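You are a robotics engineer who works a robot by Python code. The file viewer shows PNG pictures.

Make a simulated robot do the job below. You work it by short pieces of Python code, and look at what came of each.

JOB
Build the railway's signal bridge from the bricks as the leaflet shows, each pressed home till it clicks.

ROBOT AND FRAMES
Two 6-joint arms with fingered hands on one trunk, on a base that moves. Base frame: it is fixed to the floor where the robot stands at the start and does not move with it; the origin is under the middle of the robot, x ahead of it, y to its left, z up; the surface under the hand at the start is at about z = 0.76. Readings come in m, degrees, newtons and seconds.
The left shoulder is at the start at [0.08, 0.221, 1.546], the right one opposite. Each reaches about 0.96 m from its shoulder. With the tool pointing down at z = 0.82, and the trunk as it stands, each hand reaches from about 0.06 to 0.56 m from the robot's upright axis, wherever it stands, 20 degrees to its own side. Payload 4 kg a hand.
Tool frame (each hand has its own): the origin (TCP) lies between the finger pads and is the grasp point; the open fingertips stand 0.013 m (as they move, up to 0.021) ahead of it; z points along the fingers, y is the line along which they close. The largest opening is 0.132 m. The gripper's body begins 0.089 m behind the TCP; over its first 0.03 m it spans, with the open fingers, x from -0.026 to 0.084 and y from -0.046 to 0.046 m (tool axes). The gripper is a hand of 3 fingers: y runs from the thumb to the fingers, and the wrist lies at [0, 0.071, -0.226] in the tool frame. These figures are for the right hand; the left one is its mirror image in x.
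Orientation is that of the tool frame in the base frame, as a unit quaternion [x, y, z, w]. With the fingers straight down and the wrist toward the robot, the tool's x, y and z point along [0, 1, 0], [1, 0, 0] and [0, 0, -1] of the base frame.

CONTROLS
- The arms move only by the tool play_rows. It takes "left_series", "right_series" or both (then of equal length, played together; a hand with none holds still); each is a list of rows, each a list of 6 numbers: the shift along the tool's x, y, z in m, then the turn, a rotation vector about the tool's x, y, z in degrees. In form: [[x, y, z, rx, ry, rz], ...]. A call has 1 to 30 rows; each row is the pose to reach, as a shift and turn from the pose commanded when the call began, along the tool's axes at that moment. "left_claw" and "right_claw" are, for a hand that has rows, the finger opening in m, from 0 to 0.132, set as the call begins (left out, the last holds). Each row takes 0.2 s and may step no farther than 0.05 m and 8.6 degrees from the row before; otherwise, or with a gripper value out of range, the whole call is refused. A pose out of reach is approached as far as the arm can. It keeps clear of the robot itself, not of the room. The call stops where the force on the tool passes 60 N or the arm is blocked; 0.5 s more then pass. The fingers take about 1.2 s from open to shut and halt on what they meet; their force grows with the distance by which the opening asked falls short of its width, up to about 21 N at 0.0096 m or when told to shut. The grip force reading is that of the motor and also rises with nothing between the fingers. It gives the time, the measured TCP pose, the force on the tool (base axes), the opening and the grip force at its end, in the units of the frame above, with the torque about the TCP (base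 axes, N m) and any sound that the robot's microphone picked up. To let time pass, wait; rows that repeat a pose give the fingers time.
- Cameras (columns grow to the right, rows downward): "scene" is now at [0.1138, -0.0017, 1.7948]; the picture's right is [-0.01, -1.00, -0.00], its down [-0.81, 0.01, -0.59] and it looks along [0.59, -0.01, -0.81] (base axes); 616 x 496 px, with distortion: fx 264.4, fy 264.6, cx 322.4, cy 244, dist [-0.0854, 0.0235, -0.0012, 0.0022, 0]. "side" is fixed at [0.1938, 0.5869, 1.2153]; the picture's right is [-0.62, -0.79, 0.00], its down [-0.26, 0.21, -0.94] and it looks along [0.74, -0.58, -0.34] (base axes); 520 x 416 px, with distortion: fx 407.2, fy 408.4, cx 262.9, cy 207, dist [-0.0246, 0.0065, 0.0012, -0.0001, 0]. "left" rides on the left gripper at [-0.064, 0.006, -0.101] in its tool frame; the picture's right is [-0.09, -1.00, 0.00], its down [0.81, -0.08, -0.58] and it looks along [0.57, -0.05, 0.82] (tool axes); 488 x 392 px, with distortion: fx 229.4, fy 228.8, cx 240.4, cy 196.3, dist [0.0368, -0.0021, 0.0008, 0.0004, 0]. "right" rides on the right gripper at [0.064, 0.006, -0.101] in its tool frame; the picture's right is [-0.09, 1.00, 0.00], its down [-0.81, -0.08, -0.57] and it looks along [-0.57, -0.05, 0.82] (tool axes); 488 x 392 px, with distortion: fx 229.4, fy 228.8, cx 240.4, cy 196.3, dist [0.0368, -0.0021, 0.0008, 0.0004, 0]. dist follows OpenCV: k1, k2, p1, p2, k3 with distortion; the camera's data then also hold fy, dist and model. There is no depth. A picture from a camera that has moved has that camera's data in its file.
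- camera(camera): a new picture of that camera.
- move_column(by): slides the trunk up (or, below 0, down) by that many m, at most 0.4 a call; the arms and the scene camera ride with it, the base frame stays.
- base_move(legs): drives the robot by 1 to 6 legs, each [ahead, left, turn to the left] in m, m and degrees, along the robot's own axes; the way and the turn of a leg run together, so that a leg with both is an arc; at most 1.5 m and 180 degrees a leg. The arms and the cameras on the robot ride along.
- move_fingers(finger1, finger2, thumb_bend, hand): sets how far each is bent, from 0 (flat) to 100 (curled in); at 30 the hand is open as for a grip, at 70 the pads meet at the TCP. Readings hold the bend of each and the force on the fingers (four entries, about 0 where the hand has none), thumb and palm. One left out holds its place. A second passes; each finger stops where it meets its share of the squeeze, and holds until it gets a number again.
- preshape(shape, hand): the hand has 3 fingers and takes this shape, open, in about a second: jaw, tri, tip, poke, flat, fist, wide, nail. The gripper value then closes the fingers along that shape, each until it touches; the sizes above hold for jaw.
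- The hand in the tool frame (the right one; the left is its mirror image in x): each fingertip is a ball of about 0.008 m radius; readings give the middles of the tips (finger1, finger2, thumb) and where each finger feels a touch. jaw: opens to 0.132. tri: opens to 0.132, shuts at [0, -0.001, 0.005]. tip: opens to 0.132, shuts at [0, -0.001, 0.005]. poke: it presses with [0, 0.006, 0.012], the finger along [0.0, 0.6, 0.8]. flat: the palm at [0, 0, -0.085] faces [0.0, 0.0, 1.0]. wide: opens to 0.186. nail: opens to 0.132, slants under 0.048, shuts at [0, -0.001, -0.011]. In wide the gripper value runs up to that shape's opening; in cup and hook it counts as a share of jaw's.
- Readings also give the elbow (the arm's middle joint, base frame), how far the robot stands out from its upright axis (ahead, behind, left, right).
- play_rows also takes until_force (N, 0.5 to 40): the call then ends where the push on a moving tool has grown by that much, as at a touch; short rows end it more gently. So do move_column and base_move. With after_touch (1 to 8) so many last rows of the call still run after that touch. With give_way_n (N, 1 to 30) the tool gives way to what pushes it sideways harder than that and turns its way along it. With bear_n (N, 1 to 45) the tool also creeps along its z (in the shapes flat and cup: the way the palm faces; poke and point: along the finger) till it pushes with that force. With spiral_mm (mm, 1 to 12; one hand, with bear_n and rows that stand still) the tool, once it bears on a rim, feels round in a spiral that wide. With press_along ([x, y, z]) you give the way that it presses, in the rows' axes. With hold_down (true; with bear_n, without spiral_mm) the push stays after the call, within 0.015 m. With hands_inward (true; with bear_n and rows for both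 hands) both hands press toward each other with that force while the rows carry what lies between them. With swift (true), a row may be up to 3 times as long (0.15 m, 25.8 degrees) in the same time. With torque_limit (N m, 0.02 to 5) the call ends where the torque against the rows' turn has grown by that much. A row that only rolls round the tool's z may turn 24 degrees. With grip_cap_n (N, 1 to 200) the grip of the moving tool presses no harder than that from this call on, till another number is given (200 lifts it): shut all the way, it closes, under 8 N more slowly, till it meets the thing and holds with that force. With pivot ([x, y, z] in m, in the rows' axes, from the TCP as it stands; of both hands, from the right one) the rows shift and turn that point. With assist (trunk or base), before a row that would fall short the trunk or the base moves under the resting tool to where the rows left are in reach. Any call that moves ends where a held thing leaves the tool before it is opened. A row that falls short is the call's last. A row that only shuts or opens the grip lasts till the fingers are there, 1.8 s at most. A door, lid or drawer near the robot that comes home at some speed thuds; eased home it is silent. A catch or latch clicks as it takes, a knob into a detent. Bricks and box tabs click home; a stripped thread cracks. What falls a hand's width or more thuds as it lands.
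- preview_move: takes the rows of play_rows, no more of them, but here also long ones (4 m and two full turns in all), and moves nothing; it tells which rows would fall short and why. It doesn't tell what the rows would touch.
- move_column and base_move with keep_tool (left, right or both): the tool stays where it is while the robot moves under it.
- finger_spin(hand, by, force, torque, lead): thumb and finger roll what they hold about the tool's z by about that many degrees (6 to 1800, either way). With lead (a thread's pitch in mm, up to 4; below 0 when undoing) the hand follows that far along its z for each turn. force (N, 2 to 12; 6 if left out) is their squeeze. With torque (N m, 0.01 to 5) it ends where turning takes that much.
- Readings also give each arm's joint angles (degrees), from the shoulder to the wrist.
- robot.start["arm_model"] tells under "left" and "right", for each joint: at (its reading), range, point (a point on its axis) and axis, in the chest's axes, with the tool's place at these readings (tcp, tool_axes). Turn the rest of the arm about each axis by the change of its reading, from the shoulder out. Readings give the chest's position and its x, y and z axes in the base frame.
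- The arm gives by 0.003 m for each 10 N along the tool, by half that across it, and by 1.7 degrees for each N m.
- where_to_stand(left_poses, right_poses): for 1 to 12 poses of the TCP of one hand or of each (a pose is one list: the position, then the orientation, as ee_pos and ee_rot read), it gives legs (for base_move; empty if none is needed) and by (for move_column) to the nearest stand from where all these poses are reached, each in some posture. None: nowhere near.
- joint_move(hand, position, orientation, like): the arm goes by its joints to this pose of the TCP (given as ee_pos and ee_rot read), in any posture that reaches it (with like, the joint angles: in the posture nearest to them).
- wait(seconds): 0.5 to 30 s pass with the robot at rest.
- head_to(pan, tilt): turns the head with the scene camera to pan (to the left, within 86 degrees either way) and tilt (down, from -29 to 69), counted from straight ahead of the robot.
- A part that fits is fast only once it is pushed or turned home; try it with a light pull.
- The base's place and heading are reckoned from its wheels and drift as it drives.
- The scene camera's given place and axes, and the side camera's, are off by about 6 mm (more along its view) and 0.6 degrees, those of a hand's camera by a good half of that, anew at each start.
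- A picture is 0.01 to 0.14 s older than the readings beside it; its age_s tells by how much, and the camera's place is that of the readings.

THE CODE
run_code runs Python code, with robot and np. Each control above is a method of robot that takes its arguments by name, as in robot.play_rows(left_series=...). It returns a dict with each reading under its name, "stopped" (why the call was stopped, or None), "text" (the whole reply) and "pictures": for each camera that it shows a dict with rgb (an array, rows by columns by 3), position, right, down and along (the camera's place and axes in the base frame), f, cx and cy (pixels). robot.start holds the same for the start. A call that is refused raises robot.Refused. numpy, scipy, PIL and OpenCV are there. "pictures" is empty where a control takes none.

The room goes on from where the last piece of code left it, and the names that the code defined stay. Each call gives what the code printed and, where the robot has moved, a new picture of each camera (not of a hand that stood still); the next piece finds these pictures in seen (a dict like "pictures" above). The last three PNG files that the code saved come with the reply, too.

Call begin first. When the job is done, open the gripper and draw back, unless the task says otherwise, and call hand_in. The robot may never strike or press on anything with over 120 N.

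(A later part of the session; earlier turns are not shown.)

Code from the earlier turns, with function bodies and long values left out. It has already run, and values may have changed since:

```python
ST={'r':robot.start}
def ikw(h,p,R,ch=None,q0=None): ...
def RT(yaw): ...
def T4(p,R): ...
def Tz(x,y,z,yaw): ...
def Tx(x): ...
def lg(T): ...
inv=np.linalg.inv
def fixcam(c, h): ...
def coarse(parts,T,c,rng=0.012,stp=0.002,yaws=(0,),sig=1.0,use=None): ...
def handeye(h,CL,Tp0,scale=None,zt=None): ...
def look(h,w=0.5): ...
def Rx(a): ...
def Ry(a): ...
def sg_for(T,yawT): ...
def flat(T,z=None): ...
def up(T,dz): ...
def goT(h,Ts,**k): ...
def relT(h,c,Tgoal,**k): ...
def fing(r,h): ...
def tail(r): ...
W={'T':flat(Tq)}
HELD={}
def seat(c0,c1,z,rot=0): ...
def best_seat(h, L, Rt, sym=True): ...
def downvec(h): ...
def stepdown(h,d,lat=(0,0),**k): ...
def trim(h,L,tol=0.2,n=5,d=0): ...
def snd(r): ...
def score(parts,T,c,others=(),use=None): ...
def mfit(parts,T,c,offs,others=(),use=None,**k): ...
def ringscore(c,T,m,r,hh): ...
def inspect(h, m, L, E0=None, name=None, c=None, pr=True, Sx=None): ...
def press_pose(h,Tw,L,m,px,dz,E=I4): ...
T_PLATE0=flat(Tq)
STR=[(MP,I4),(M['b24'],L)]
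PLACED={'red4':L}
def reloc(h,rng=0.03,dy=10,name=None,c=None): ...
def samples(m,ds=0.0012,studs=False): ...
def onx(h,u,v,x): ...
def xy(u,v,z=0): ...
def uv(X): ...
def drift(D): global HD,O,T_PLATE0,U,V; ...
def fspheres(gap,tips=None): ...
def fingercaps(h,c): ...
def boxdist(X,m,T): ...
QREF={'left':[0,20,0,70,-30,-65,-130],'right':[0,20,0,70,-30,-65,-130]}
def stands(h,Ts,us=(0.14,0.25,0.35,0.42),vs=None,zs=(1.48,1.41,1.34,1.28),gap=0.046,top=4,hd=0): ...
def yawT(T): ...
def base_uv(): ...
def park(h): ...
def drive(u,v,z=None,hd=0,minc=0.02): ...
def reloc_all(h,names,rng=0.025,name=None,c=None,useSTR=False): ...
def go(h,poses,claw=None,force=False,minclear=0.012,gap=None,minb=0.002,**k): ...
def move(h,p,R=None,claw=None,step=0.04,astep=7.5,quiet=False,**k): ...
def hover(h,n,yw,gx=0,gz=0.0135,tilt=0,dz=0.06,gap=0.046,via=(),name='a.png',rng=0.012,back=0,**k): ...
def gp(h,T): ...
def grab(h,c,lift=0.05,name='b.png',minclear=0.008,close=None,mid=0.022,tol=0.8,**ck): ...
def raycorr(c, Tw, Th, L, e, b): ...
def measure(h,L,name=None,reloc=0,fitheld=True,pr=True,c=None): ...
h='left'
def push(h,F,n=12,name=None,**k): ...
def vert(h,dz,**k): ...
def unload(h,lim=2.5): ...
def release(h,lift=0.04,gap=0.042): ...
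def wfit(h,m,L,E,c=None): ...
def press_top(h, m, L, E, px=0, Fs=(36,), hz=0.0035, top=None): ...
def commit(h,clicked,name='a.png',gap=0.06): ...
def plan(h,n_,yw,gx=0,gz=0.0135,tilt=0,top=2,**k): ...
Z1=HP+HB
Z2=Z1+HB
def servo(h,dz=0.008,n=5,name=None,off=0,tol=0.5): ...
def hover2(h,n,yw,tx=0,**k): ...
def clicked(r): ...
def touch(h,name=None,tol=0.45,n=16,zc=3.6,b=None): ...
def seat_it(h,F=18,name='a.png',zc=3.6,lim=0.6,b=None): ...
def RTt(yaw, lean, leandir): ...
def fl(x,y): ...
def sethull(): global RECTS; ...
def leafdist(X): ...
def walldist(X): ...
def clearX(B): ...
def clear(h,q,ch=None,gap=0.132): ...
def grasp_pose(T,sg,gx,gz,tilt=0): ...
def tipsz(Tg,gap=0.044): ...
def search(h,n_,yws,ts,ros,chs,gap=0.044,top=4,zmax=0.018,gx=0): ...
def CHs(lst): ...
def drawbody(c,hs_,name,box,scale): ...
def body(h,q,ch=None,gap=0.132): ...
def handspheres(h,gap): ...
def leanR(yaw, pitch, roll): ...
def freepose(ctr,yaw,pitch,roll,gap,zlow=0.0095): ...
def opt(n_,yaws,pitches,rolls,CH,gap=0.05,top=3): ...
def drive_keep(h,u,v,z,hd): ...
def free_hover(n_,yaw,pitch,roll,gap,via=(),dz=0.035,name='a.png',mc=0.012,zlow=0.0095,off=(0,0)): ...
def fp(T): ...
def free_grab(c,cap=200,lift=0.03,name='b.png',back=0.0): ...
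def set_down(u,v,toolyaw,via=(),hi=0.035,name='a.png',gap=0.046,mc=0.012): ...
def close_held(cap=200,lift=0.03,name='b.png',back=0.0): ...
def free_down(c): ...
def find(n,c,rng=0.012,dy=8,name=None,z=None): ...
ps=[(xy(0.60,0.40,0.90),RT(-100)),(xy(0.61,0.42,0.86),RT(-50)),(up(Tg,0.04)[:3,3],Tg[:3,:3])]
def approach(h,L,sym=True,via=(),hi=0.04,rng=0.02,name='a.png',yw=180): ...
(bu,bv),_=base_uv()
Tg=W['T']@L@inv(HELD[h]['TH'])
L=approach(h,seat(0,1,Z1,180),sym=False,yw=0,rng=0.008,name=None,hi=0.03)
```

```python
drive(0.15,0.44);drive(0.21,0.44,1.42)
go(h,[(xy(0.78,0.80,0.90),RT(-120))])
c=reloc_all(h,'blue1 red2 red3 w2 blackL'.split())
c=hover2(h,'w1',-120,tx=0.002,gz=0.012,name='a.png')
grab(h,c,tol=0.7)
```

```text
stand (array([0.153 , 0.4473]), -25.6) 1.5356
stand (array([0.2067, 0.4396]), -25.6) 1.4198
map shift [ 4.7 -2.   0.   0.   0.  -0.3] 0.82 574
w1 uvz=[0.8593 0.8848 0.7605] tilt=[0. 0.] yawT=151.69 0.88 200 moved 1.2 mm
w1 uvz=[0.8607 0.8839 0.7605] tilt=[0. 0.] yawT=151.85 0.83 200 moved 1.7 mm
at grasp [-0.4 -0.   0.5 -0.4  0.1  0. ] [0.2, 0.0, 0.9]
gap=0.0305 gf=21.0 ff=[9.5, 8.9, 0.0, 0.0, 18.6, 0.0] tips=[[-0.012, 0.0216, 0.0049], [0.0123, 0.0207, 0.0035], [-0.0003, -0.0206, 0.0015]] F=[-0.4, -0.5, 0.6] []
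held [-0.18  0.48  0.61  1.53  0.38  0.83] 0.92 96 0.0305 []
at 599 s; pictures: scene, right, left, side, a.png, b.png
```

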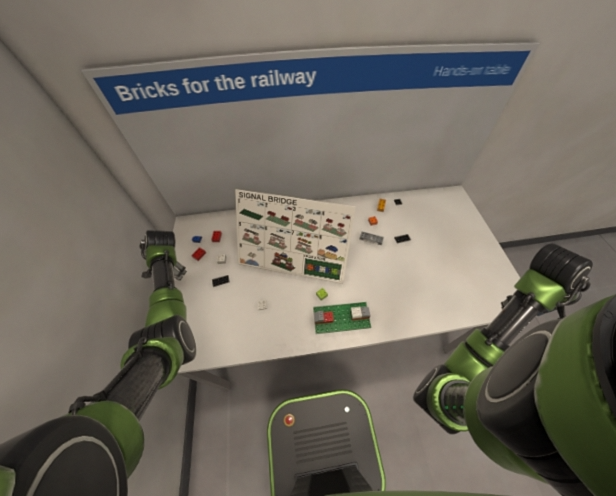

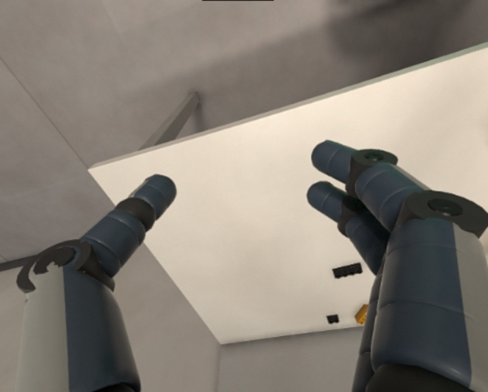

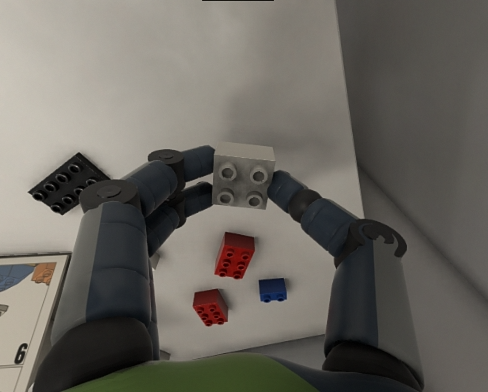

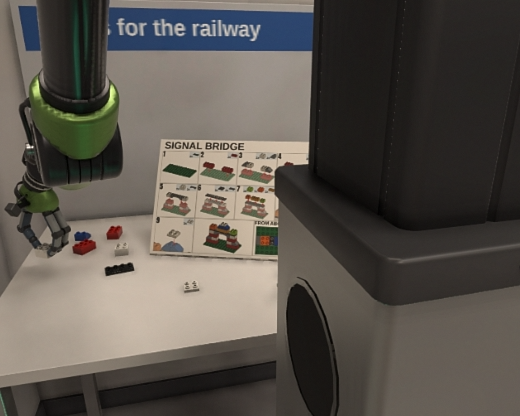

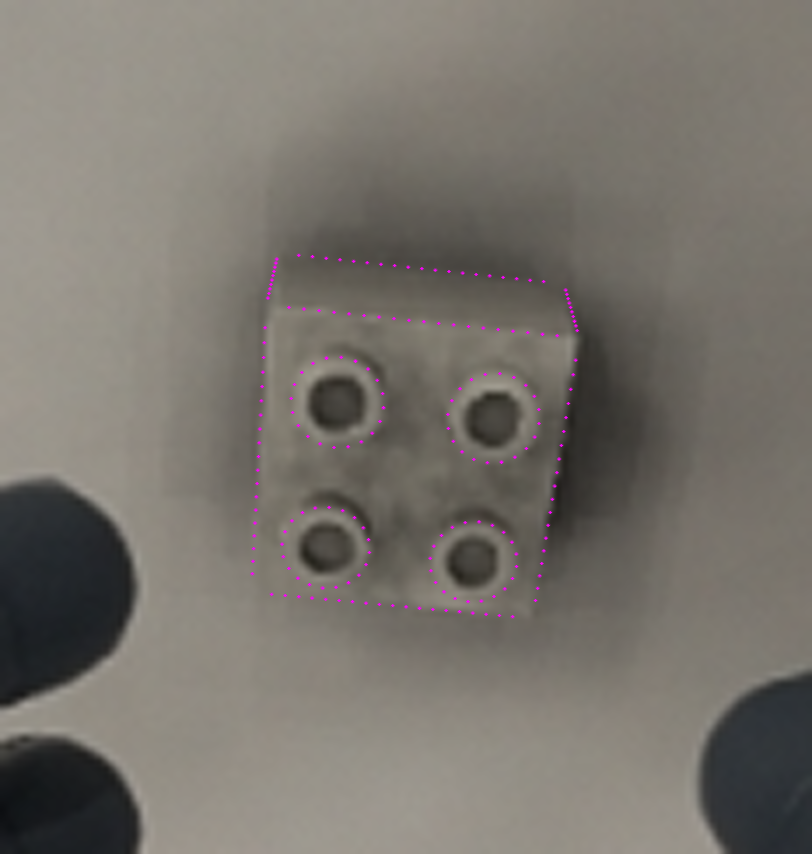

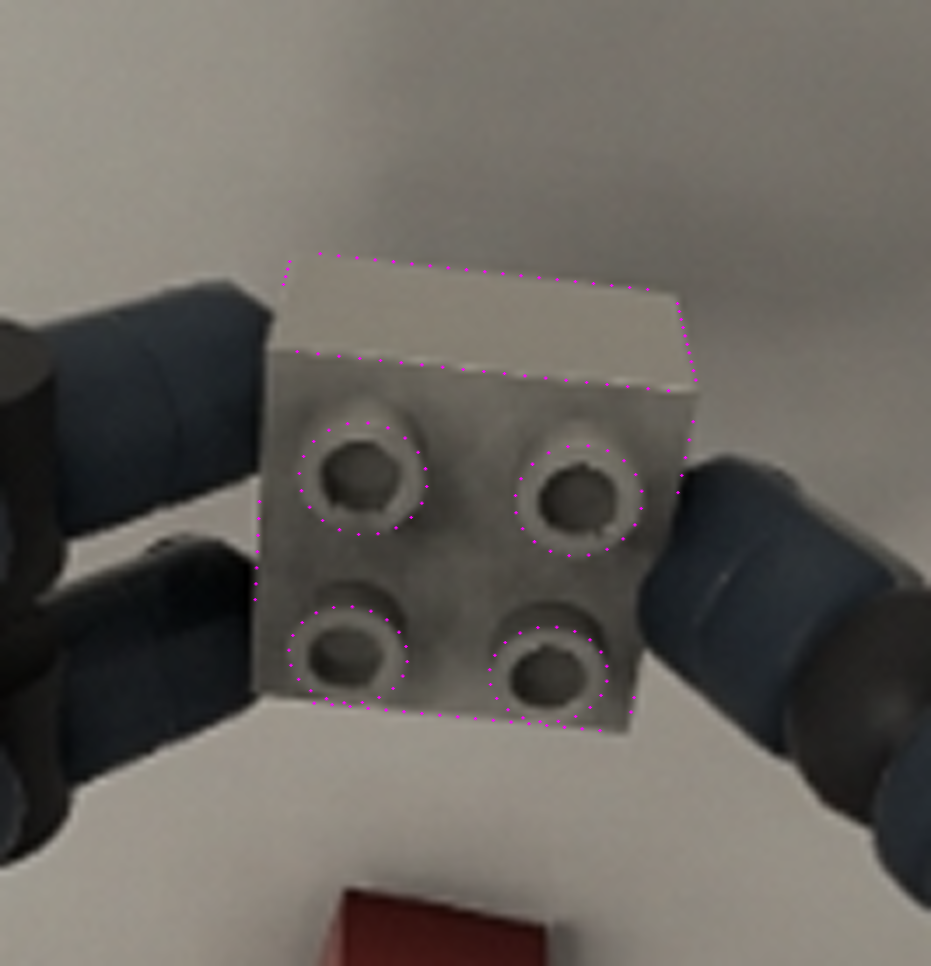

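```python
L=approach(h,seat(2,3,Z1,0),via=[T4(xy(0.74,0.78,0.90),RT(-130)),T4(xy(0.62,0.50,0.92),RT(-160))],name=None)
e=servo(h,0.029,off=1.3)
e=servo(h,0.007,off=1.0,name='a.png',tol=0.7)
ck,e=seat_it(h,name='b.png',b=-0.3)
if ck:release(h);E=commit(h,True,name=None)
```

```text
err [ 3.47 -1.59 40.35  0.03 -0.35 -0.09] inl 0.86 833 1.0 zpl 0.7599 F [0.12, 0.18, -0.25]
map shift [ 3.3 -0.4 -0.   0.   0.  -0. ]
err [ 3.74 -1.52 40.42  0.07 -0.4  -0.06] inl 0.87 831 0.99 zpl 0.7599 F [-0.04, -0.08, -0.01]
err [-0.35 -0.92 29.45  0.18 -0.03 -0.02] inl 0.87 826 0.95 zpl 0.7604 F [0.08, 0.1, -0.15]
err [-1.03  0.43 28.6   0.29 -0.1  -0.  ] inl 0.87 826 0.98 zpl 0.7605 F [0.29, -0.1, -0.04]
err [-1.01  0.42 28.65  0.31 -0.14  0.01] inl 0.87 829 0.98 zpl 0.7605 F [-0.22, -0.07, -0.2]
err [-0.44 -0.04  6.62 -0.12 -0.1  -0.02] inl 0.89 807 0.99 zpl 0.7594 F [0.17, -0.68, 0.06]
(-0.11 -0.02 5.9|-0.3) (-0.81 0.07 5.3|0.1) (-0.45 0.09 4.6|0.2) (-0.25 -0.05 3.1|0.5) (-0.16 -0.03 2.9|1.3) (-0.28 -0.04 2.7|2.8)
touch [-0.28 -0.04  2.66 -0.1  -0.03 -0.04] F 2.8
corrected [ 0.04 -0.01]
push 18 ['heard: click'] [-0.5, 2.61, 14.49] 0.0314
err [ 0.   -0.09 -0.31 -0.43 -0.47  0.08] inl 0.91 811 1.0 zpl 0.7607 F [-0.93, 3.85, 17.68]
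released at 2.4 [] [-0.38, -0.02, 0.83] 0.042
seat err [-0.05 -0.04 -0.78 -0.19 -0.68  0.01] inl 0.89 0.96 96
placed w1 6 plate from start 28.6 mm
at 631 s; pictures: scene, left, side, a.png, b.png
```

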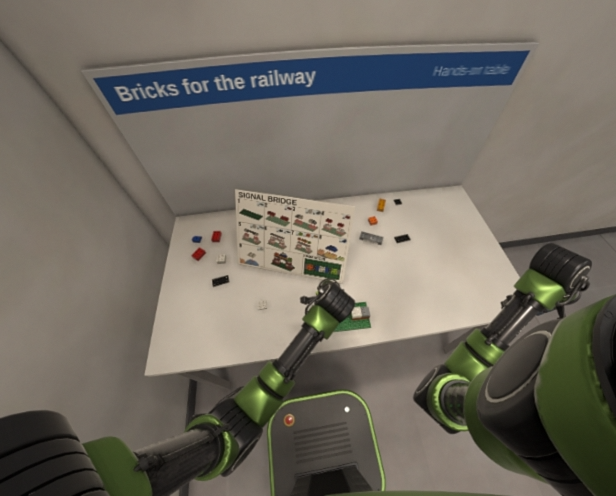

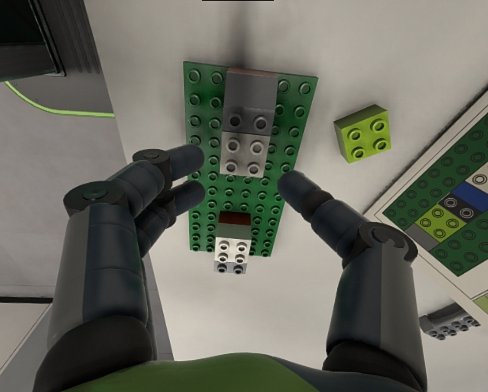

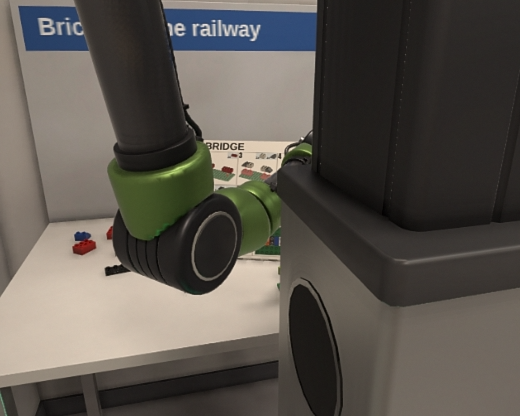

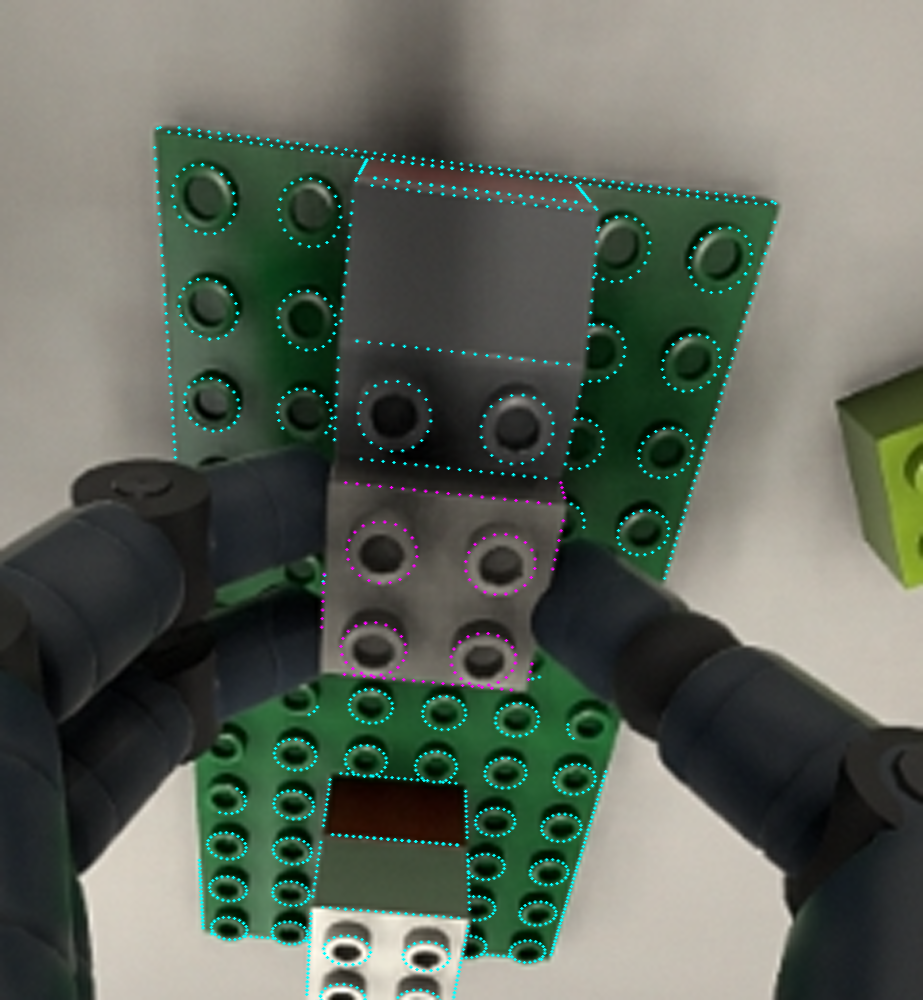

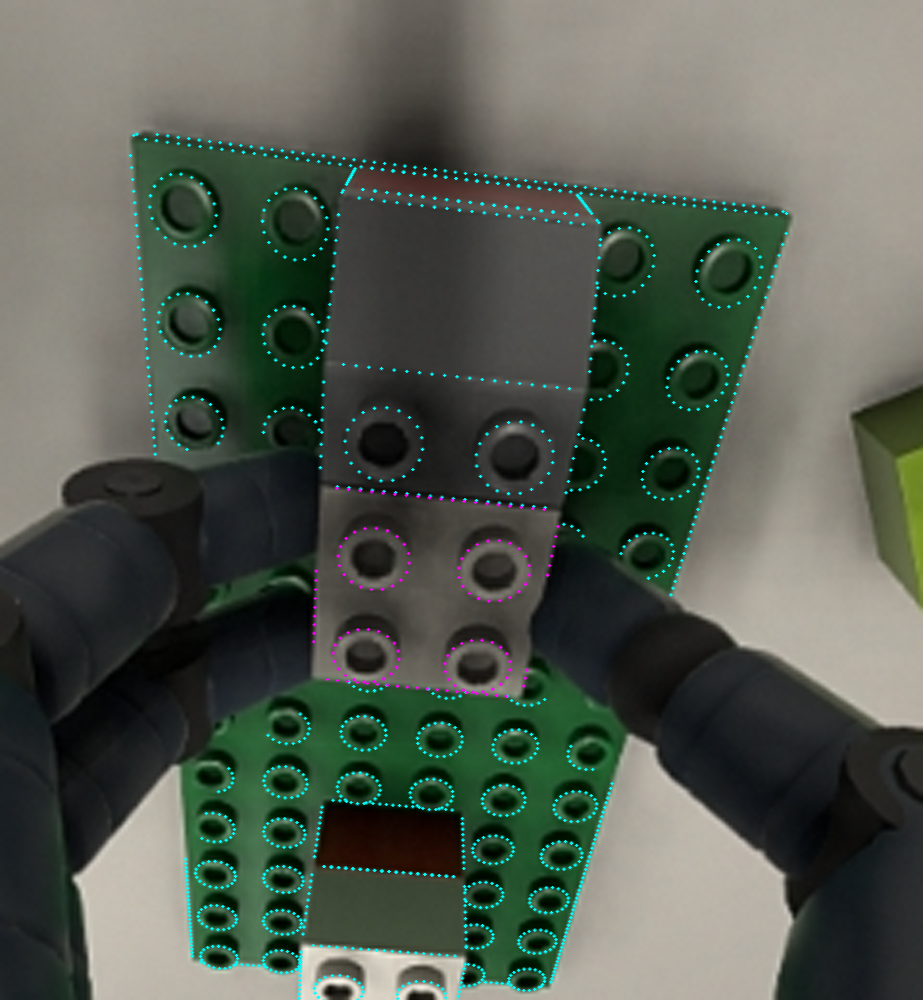

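```python
def finish(h,ck,e,px=0,Fs=(36,),name='c.png'):
    H=HELD[h];release(h)
    if not ck:
        c,Tw,E=inspect(h,H['m'],H['L'],Tx(e*[0,0,1,0,0,0]))
        if np.abs(lg(E)[:2]).max()>1.2 or lg(E)[2]>4.6:raise RuntimeError('not on its studs')
        ck=press_top(h,H['m'],H['L'],E,px,Fs)
    E=commit(h,ck,name);return ck
go(h,[(xy(0.62,0.45,0.93),RT(-165)),(xy(0.70,0.76,0.92),RT(-130))])
drive(0.32,0.48,1.40)
c=hover2(h,'red2',-130,gz=0.0125,name=None)
grab(h,c,name='a.png')
go(h,[(xy(0.85,0.80,0.92),RT(-130))])
drive(0.15,0.42)
L=approach(h,seat(8,10,Z2,0),via=[T4(xy(0.62,0.50,0.93),RT(-160))],name=None)
e=servo(h,0.007)
ck,e=seat_it(h,F=16,name='b.png')
```

```text
stand (array([0.3223, 0.4814]), -25.5) 1.4012
red2 uvz=[0.9761 0.8293 0.7605] tilt=[0. 0.] yawT=140.72 0.84 174 moved 1.3 mm
red2 uvz=[0.9772 0.8292 0.7605] tilt=[0. 0.] yawT=140.75 0.7 171 moved 1.1 mm
at grasp [-0.3  0.2 -0.  -0.4  0.3 -0.7] [-1.1, -1.2, 0.4]
gap=0.027 gf=20.7 ff=[11.1, 10.3, 0.0, 0.1, 21.5, 0.0] tips=[[-0.0121, 0.0223, 0.0066], [0.012, 0.0219, 0.0055], [-0.0008, -0.021, 0.0035]] F=[0.5, -0.5, 1.5] []
held [0.53 1.06 1.21 2.21 0.8  0.11] 0.93 139 0.0269 []
stand (array([0.148 , 0.4152]), -25.4) 1.4006
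err [ 0.55 -0.31 38.81  0.21 -0.24 -0.11] inl 0.98 356 0.93 zpl 0.7603 F [-0.23, -0.15, 0.17]
map shift [-0.1  1.6  0.   0.   0.  -0.1]
err [ 0.83 -0.28 38.76  0.26 -0.33 -0.06] inl 0.97 362 0.96 zpl 0.7604 F [0.36, 0.37, -0.21]
err [ 0.55  1.33  7.33 -0.2   0.09 -0.07] inl 1.0 317 0.84 zpl 0.7592 F [-0.1, 0.13, -0.13]
err [ 0.73  0.22  6.52 -0.07  0.06 -0.06] inl 0.99 316 0.86 zpl 0.7599 F [-0.07, 0.28, 0.37]
err [ 0.14  0.65  6.74  0.54 -0.16  0.12] inl 1.0 320 0.89 zpl 0.7596 F [-0.54, -0.17, 0.43]
err [-0.5  -0.78  7.03  0.12 -0.16  0.41] inl 0.98 317 0.89 zpl 0.7597 F [0.26, 0.27, 0.04]
err [-0.13 -0.29  7.43 -0.09  0.28  0.05] inl 0.98 314 0.87 zpl 0.7606 F [0.32, 0.02, 0.09]
(-0.74 -0.15 6.1|0.1) (0.58 -0.30 5.3|0.4) (-0.26 -0.19 4.5|0.6) (0.08 -0.25 3.6|0.4) (-0.36 -0.24 3.1|1.2) (-0.49 -0.31 2.6|2.0) (-0.44 -0.25 2.7|2.4)
touch [-0.44 -0.25  2.65  0.18  0.45  0.26] F 2.4
corrected [-0.1  -0.22]
push 16 ['heard: click'] [-0.46, 1.53, 13.02] 0.0287
err [-0.14  0.12 -0.39  0.25 -0.21  0.08] inl 0.98 310 0.96 zpl 0.7601 F [-0.45, 2.68, 15.29]
at 679 s; pictures: scene, right, left, side, a.png, b.png
```

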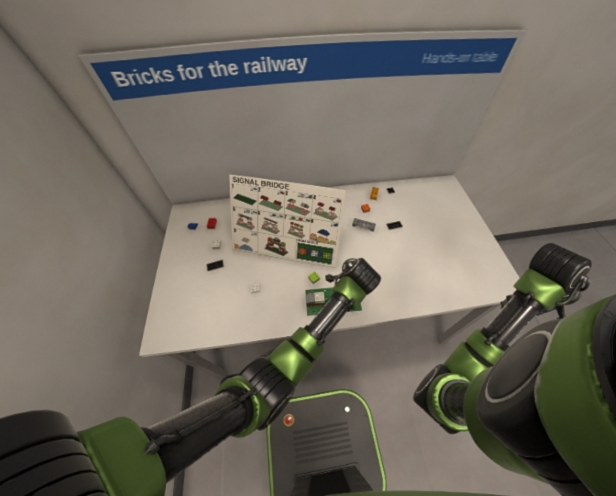

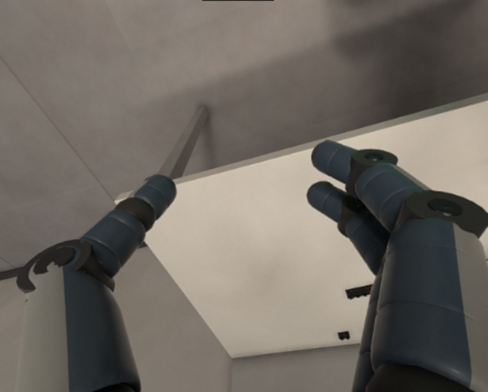

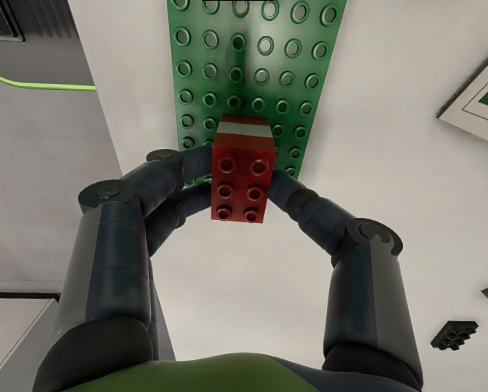

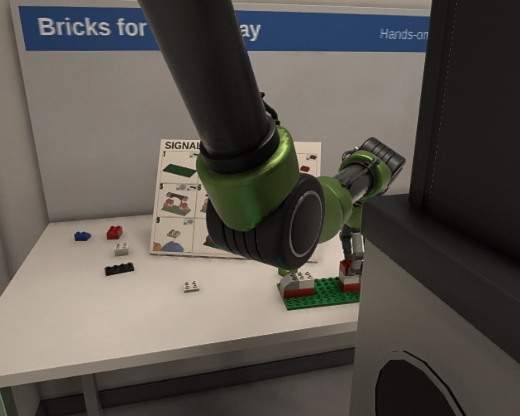

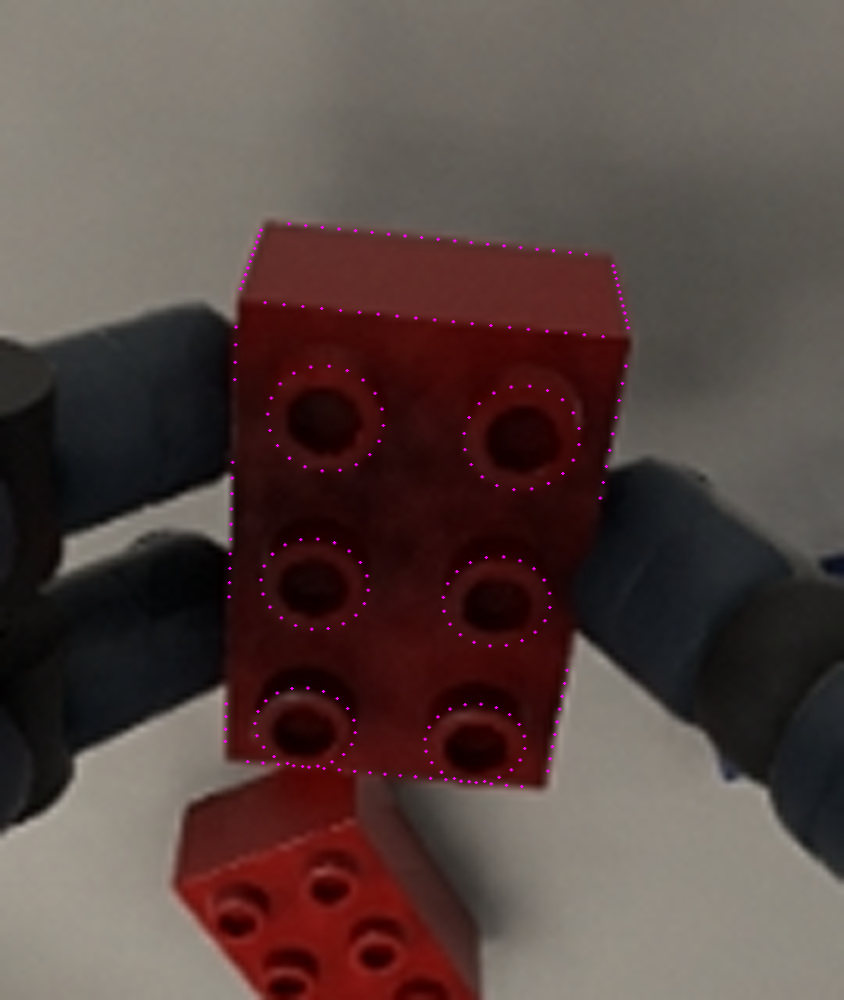

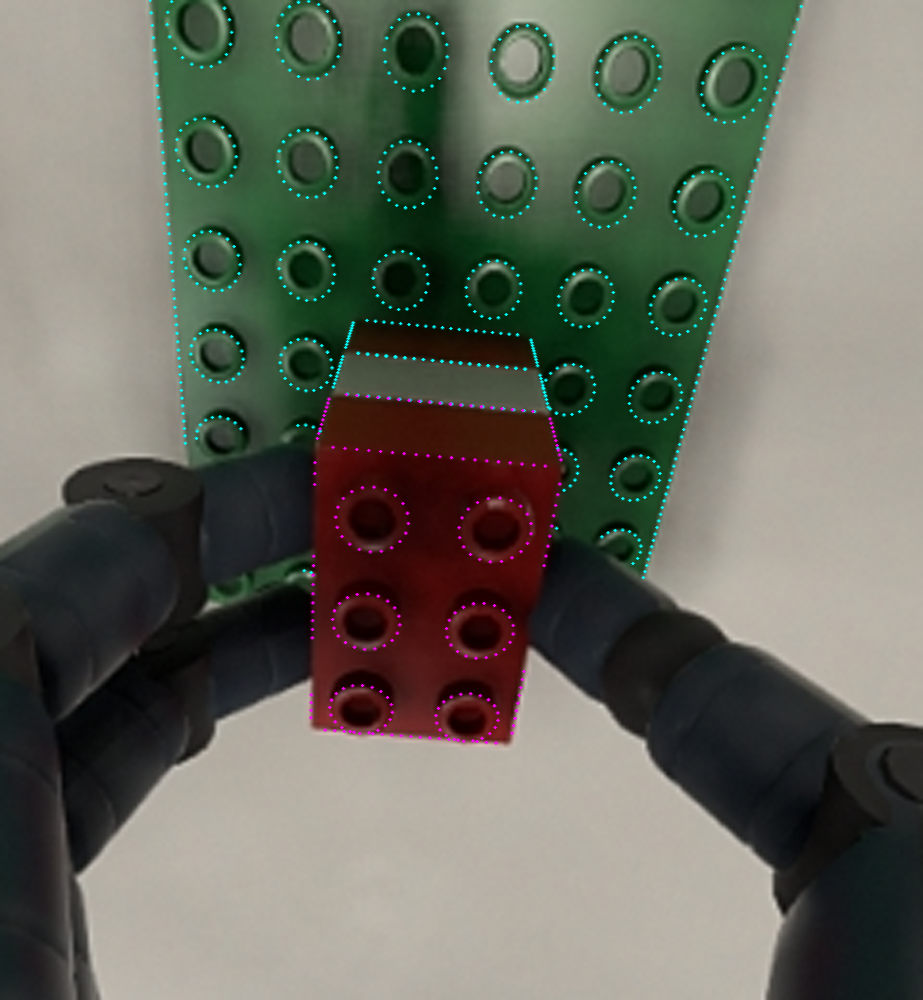

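```python
Fz=unload(h,1.5);D=T_PLATE0@inv(W['T']);print(Fz,lg(inv(W['T'])@T_PLATE0).round(1))
c=look(h);r=relT(h,c,D@c['tool'],step=0.002,astep=0.5);print(snd(r),r['left_ft_force'])
W['T']=D@W['T'];c,Tw,Th,e=measure(h,HELD[h]['L'],fitheld=2)
finish(h,True,e,name='a.png')
```

```text
2.27 [26.3 12.4  0.   0.   0.   2.7]
[] [0.8, 0.5, 1.2]
err [ 0.03  0.16 -0.08  0.06 -0.38  0.07] inl 0.99 312 0.95 zpl 0.7598 F [0.66, 0.5, 1.34]
released at 1.33 [] [0.2, 0.2, 0.91] 0.043
seat err [-0.59 -0.04 -1.16 -0.37  0.38 -0.13] inl 0.99 0.95 149
placed red2 7 plate from start 2.4 mm
at 691 s; pictures: scene, left, side, a.png
```

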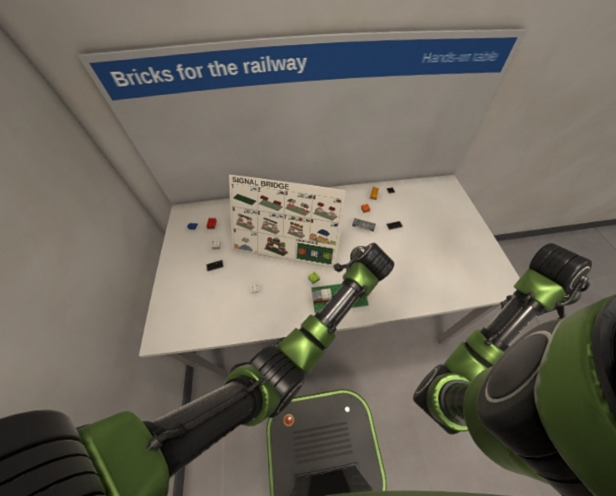

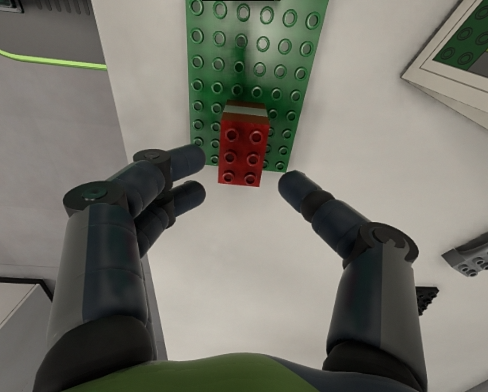

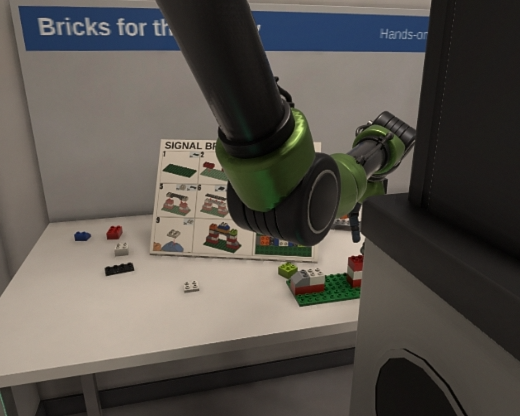

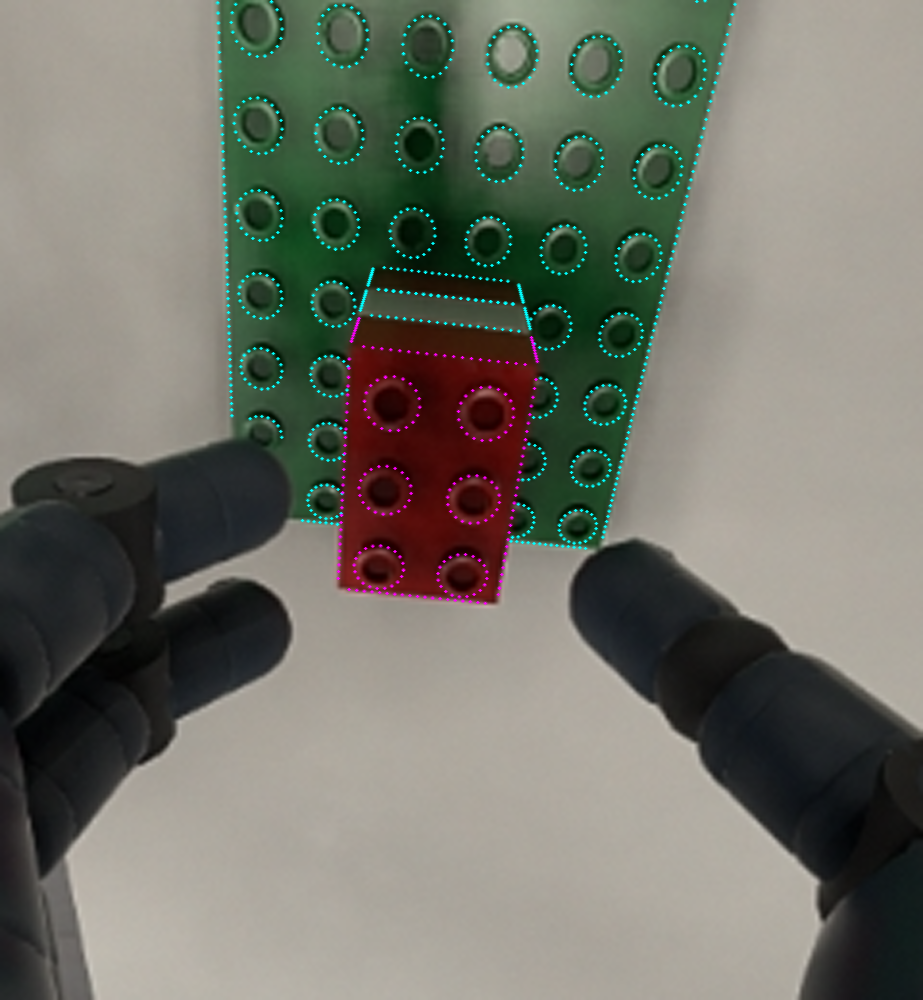

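```python
go(h,[(xy(0.62,0.30,0.94),RT(-175)),(xy(0.62,0.50,0.94),RT(-160)),(xy(0.68,0.76,0.92),RT(-125))])
res=plan(h,'red3',-99,us=(0.36,0.42),vs=(0.45,0.52,0.58),zs=(1.44,1.40),top=3)
drive(*res[0][1:4])
c=reloc_all(h,'blue1 red3 w2'.split())
c=hover2(h,'red3',-99,gz=0.0125,name=None,via=[T4(xy(1.0,0.81,0.86),RT(-105))])
grab(h,c,name='a.png')
```

```text
left red3 -99 tilt 0
  u=0.42 v=0.45 z=1.40 margin=28 leaf=0.012 back=0.118 wall=0.266 table=0.006 bricks=0.024 [   2.   26.    0.   69.  -39.  -87. -101.]
  u=0.42 v=0.52 z=1.44 margin=26 leaf=0.012 back=0.118 wall=0.266 table=0.006 bricks=0.024 [ -5.  27.   0.  60. -40. -86. -91.]
  u=0.42 v=0.45 z=1.44 margin=27 leaf=0.012 back=0.118 wall=0.266 table=0.006 bricks=0.024 [  2.  27.   0.  61. -40. -82. -97.]
stand (array([0.4212, 0.4538]), -26.0) 1.4011
map shift [0.2 0.5 0.  0.  0.  0.4] 0.79 556
red3 uvz=[1.0539 0.7588 0.7605] tilt=[0. 0.] yawT=171.36 0.81 174 moved 0.7 mm
red3 uvz=[1.0535 0.7587 0.7605] tilt=[0. 0.] yawT=170.86 0.93 172 moved 0.4 mm
at grasp [-0.6  0.1 -0.7 -0.2  0.  -0.4] [0.3, -0.6, 0.2]
gap=0.0298 gf=21.0 ff=[9.9, 9.2, 0.0, 0.0, 19.1, 0.0] tips=[[-0.0133, 0.021, 0.0052], [0.0119, 0.0206, 0.0041], [0.0003, -0.0216, 0.003]] F=[-0.1, 0.5, 0.0] []
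held [ 0.15  0.35  0.1   2.17 -0.11  0.94] 0.98 131 0.0295 []
at 710 s; pictures: scene, right, left, side, a.png
```

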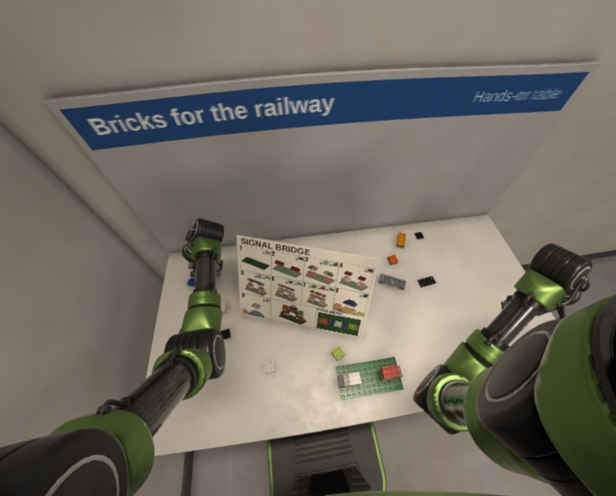

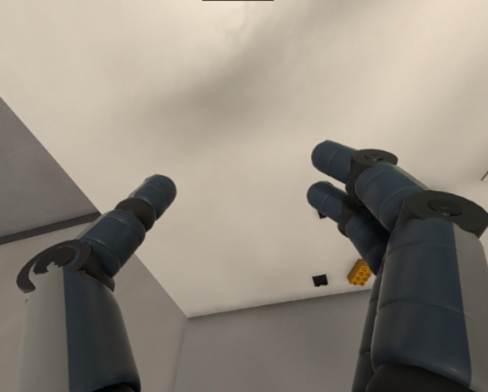

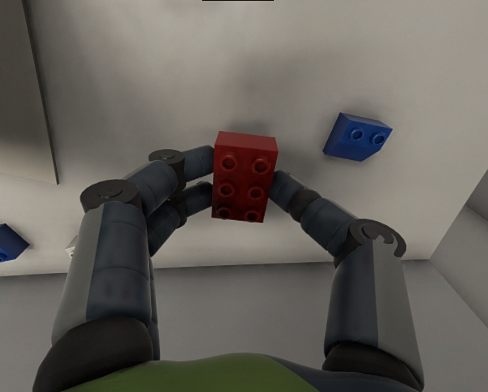

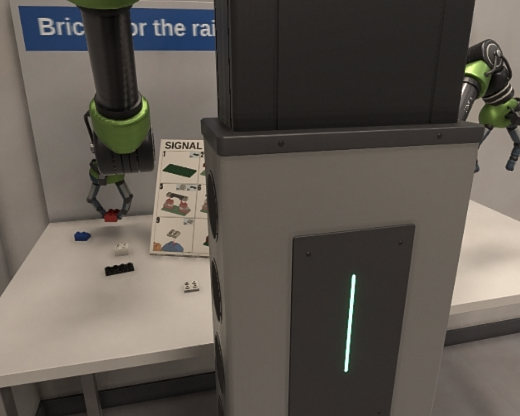

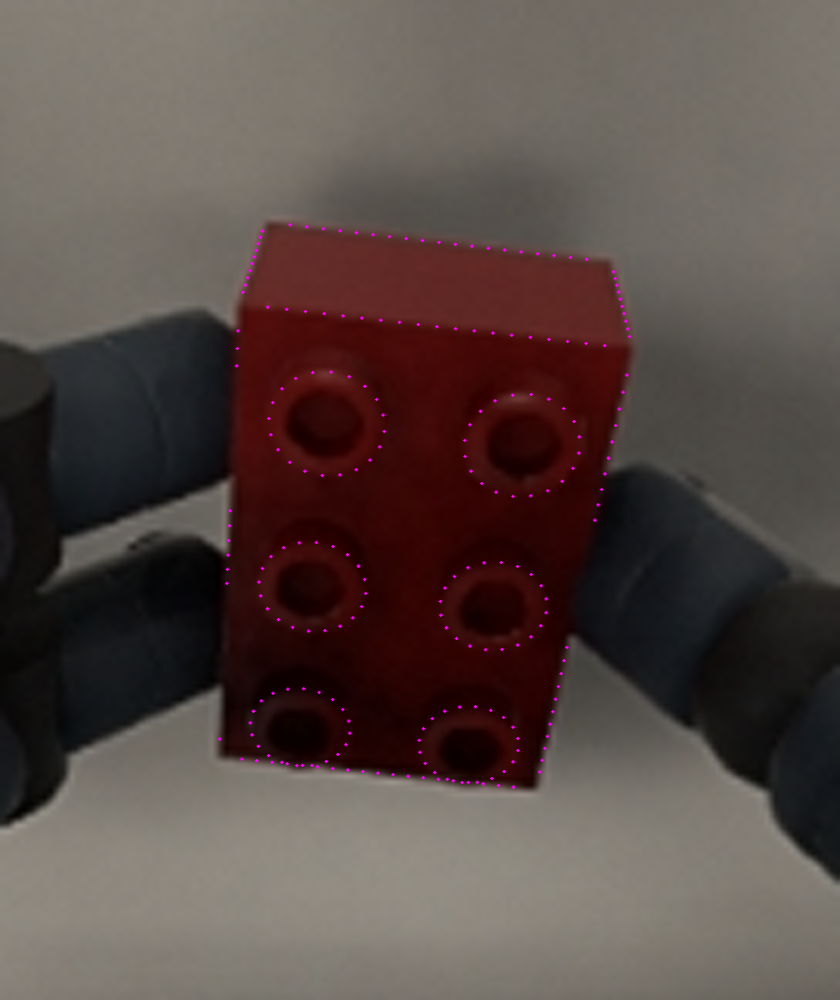

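```python
go(h,[(xy(1.02,0.82,0.87),RT(-105)),(xy(0.88,0.80,0.92),RT(-130))])
drive(0.15,0.42)
L=approach(h,seat(1,3,Z2,0),via=[T4(xy(0.62,0.50,0.93),RT(-160))],name=None)
e=servo(h,0.007,tol=0.7)
ck,e=seat_it(h,F=17,name='b.png',b=-0.3)
if e[2]<4:finish(h,ck,e,name='a.png')
```

```text
stand (array([0.1522, 0.4185]), -25.6) 1.4001
err [ 0.7  -4.06 38.31 -0.09 -0.03  0.29] inl 0.86 740 0.78 zpl 0.7598 F [0.07, -0.24, -0.11]
map shift [ 0.1 -3.9  0.   0.   0.  -0.7]
err [ 0.95 -4.04 38.38 -0.02  0.08  0.31] inl 0.86 738 0.8 zpl 0.7597 F [0.3, -0.46, 0.16]
err [ 1.22 -0.52 14.59  0.06  0.2   0.57] inl 0.87 819 0.9 zpl 0.7601 F [0.44, -0.24, 0.14]
err [-0.07 -0.42  7.33  0.02  0.13  0.13] inl 0.9 822 0.84 zpl 0.7605 F [0.03, 0.13, -0.17]
(-0.71 -0.34 6.7|-0.1) (0.43 0.44 5.5|-0.1) (-0.31 0.54 4.8|-0.1) (-0.16 -0.57 4.1|-0.6) (-0.41 -0.51 3.7|-0.4) (0.04 -0.53 4.0|0.4) (-0.48 0.62 4.3|-0.1) (-0.49 0.59 4.4|0.1) (-0.30 -0.48 4.6|-0.7) (0.57 0.34 5.0|-0.2) (0.57 -0.76 4.0|-0.3) (-0.24 -0.05 3.8|0.2) (-0.22 0.00 3.3|0.3) (-0.33 -0.02 3.0|1.4) (-0.35 -0.08 2.6|3.5)
touch [-0.35 -0.08  2.65  0.3   0.57  0.05] F 3.5
corrected [ 0.02 -0.05]
push 17 [] [-1.4, 2.57, 14.01] 0.0298
err [-0.07  0.05  0.34  0.31  0.09 -0.22] inl 0.9 822 0.91 zpl 0.7593 F [-1.92, 3.52, 17.19]
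['heard: click']
released at 0.1 [] [0.3, 0.07, 0.16] 0.043
seat err [-0.68 -0.04 -1.18  0.21  0.52 -0.12] inl 0.89 0.93 146
press offset [-0.1  0.2  2.7  0.1 -0.   0.2] [-0.06, -0.05, 0.38]
press 36 [] [-1.4, 4.98, 27.93] 0.8373
seat err [-0.63  0.21 -1.17  0.12  0.57 -0.17] inl 0.87 0.87 143
at 782 s; pictures: scene, right, left, side, b.png, a.png
```

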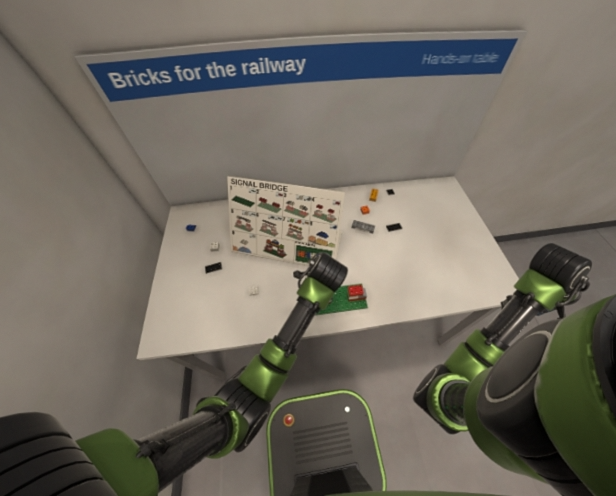

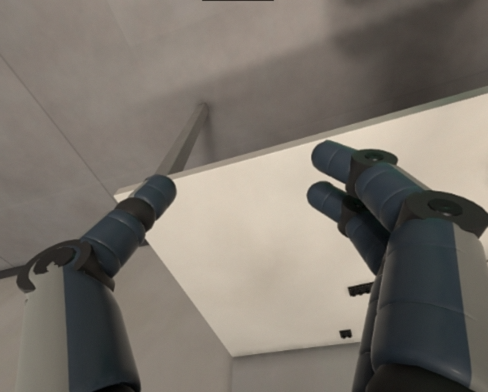

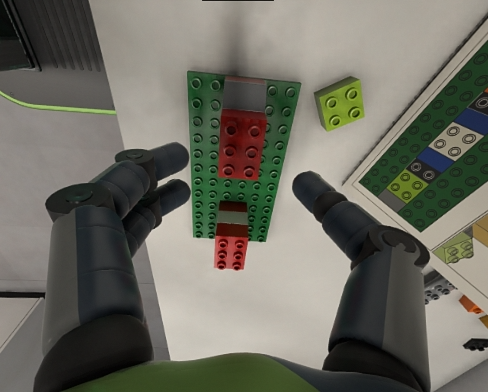

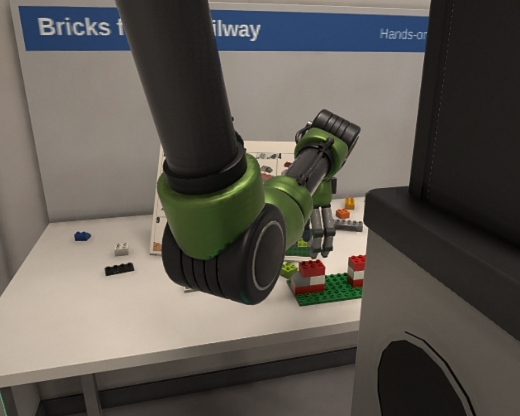

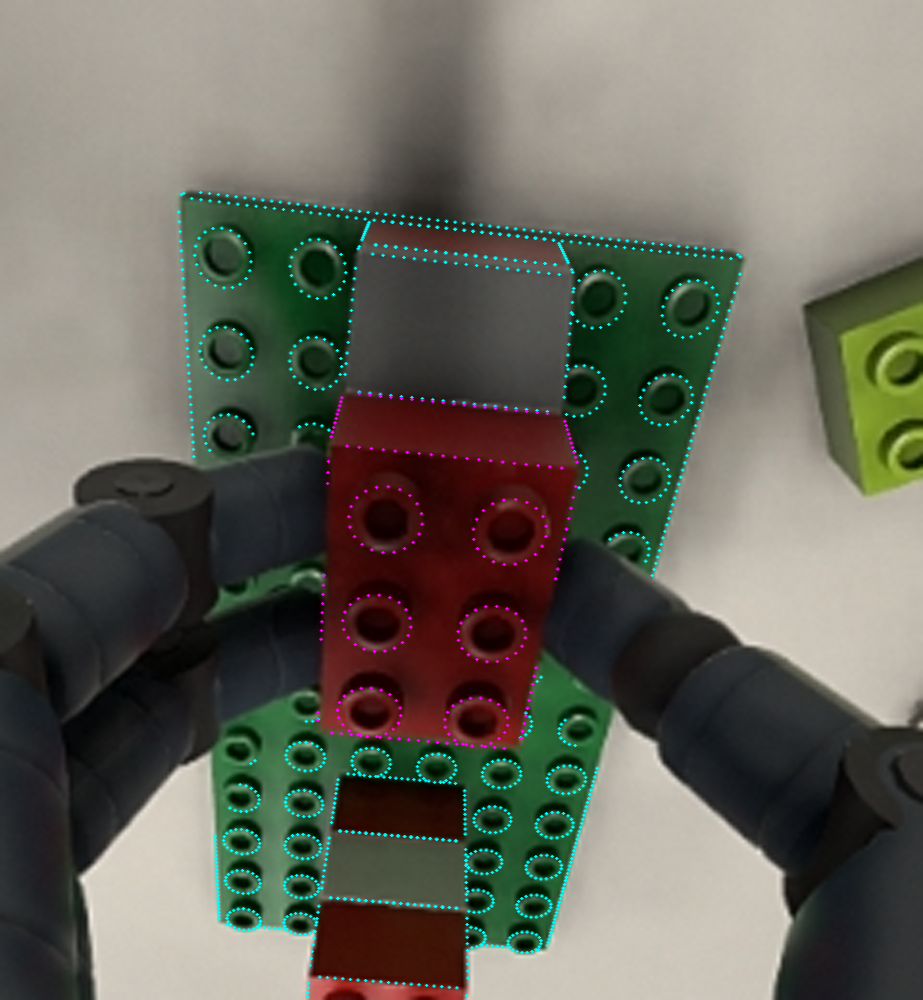

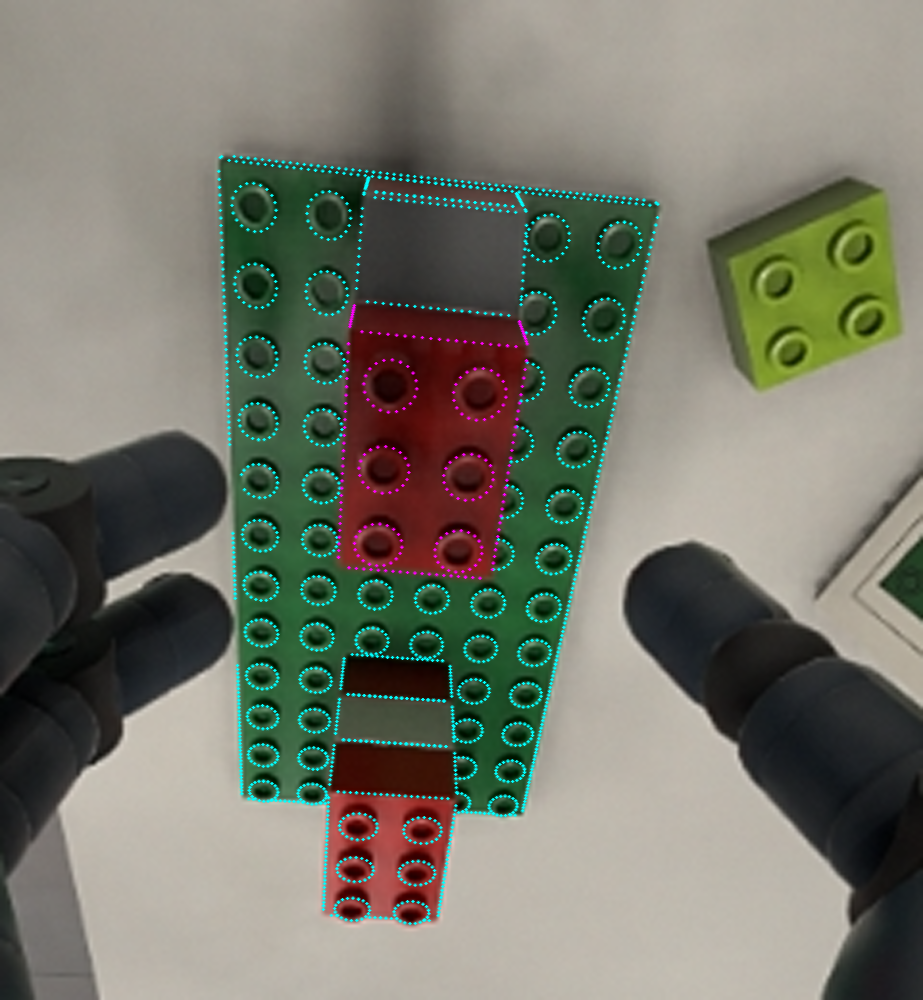

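```python
H=HELD[h];STR.append((H['m'],H['L']));PLACED[H['n']]=H['L'];print(len(PLACED))
SOUNDS=[]
def upd(r):
    ST['r']=r
    for l in r['text'].split('\n'):
        if l.startswith('heard'):SOUNDS.append((r['time_s'],l));print('   >>',r['time_s'],l)
    return r
plan('left','arch',152,gz=0.016,us=(0.3,0.38,0.44),vs=(0.2,0.3,0.4),zs=(1.48,1.42,1.36),top=3)
QREF['left']=[0,30,0,50,-20,-100,-20]
plan('left','arch',-28,gz=0.016,us=(0.3,0.38,0.44),vs=(-0.05,0.05),zs=(1.57,1.52,1.48),top=3)
QREF['left']=[0,20,0,70,-30,-65,-130]
plan('right','arch',152,gz=0.016,us=(0.2,0.3,0.38),vs=(0.1,0.2,0.3),zs=(1.42,1.36),top=3);
```

```text
8
left arch 152 tilt 0
  u=0.44 v=0.40 z=1.36 margin=21 leaf=0.017 back=0.197 wall=0.397 table=0.008 bricks=0.034 [ -53.   36.    0.   60.  -18.  -60. -151.]
  u=0.44 v=0.30 z=1.48 margin=18 leaf=0.023 back=0.197 wall=0.497 table=0.008 bricks=0.034 [ -47.   23.    0.   61.  -16.  -47. -154.]
  u=0.44 v=0.30 z=1.42 margin=14 leaf=0.021 back=0.197 wall=0.497 table=0.008 bricks=0.034 [ -47.   21.    0.   73.  -14.  -57. -158.]
left arch -28 tilt 0
right arch 152 tilt 0
  u=0.30 v=0.10 z=1.42 margin=27 leaf=0.030 back=0.197 wall=0.891 table=0.008 bricks=0.034 [ -28.   30.    0.   60.  -35.  -69. -117.]
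  u=0.38 v=0.10 z=1.42 margin=38 leaf=0.029 back=0.197 wall=0.891 table=0.008 bricks=0.034 [ -33.   17.    0.   79.  -35.  -77. -117.]
  u=0.30 v=0.10 z=1.36 margin=37 leaf=0.027 back=0.197 wall=0.890 table=0.008 bricks=0.034 [ -28.   29.    0.   71.  -33.  -78. -123.]
at 782 s; pictures: none, as the robot has not moved
```

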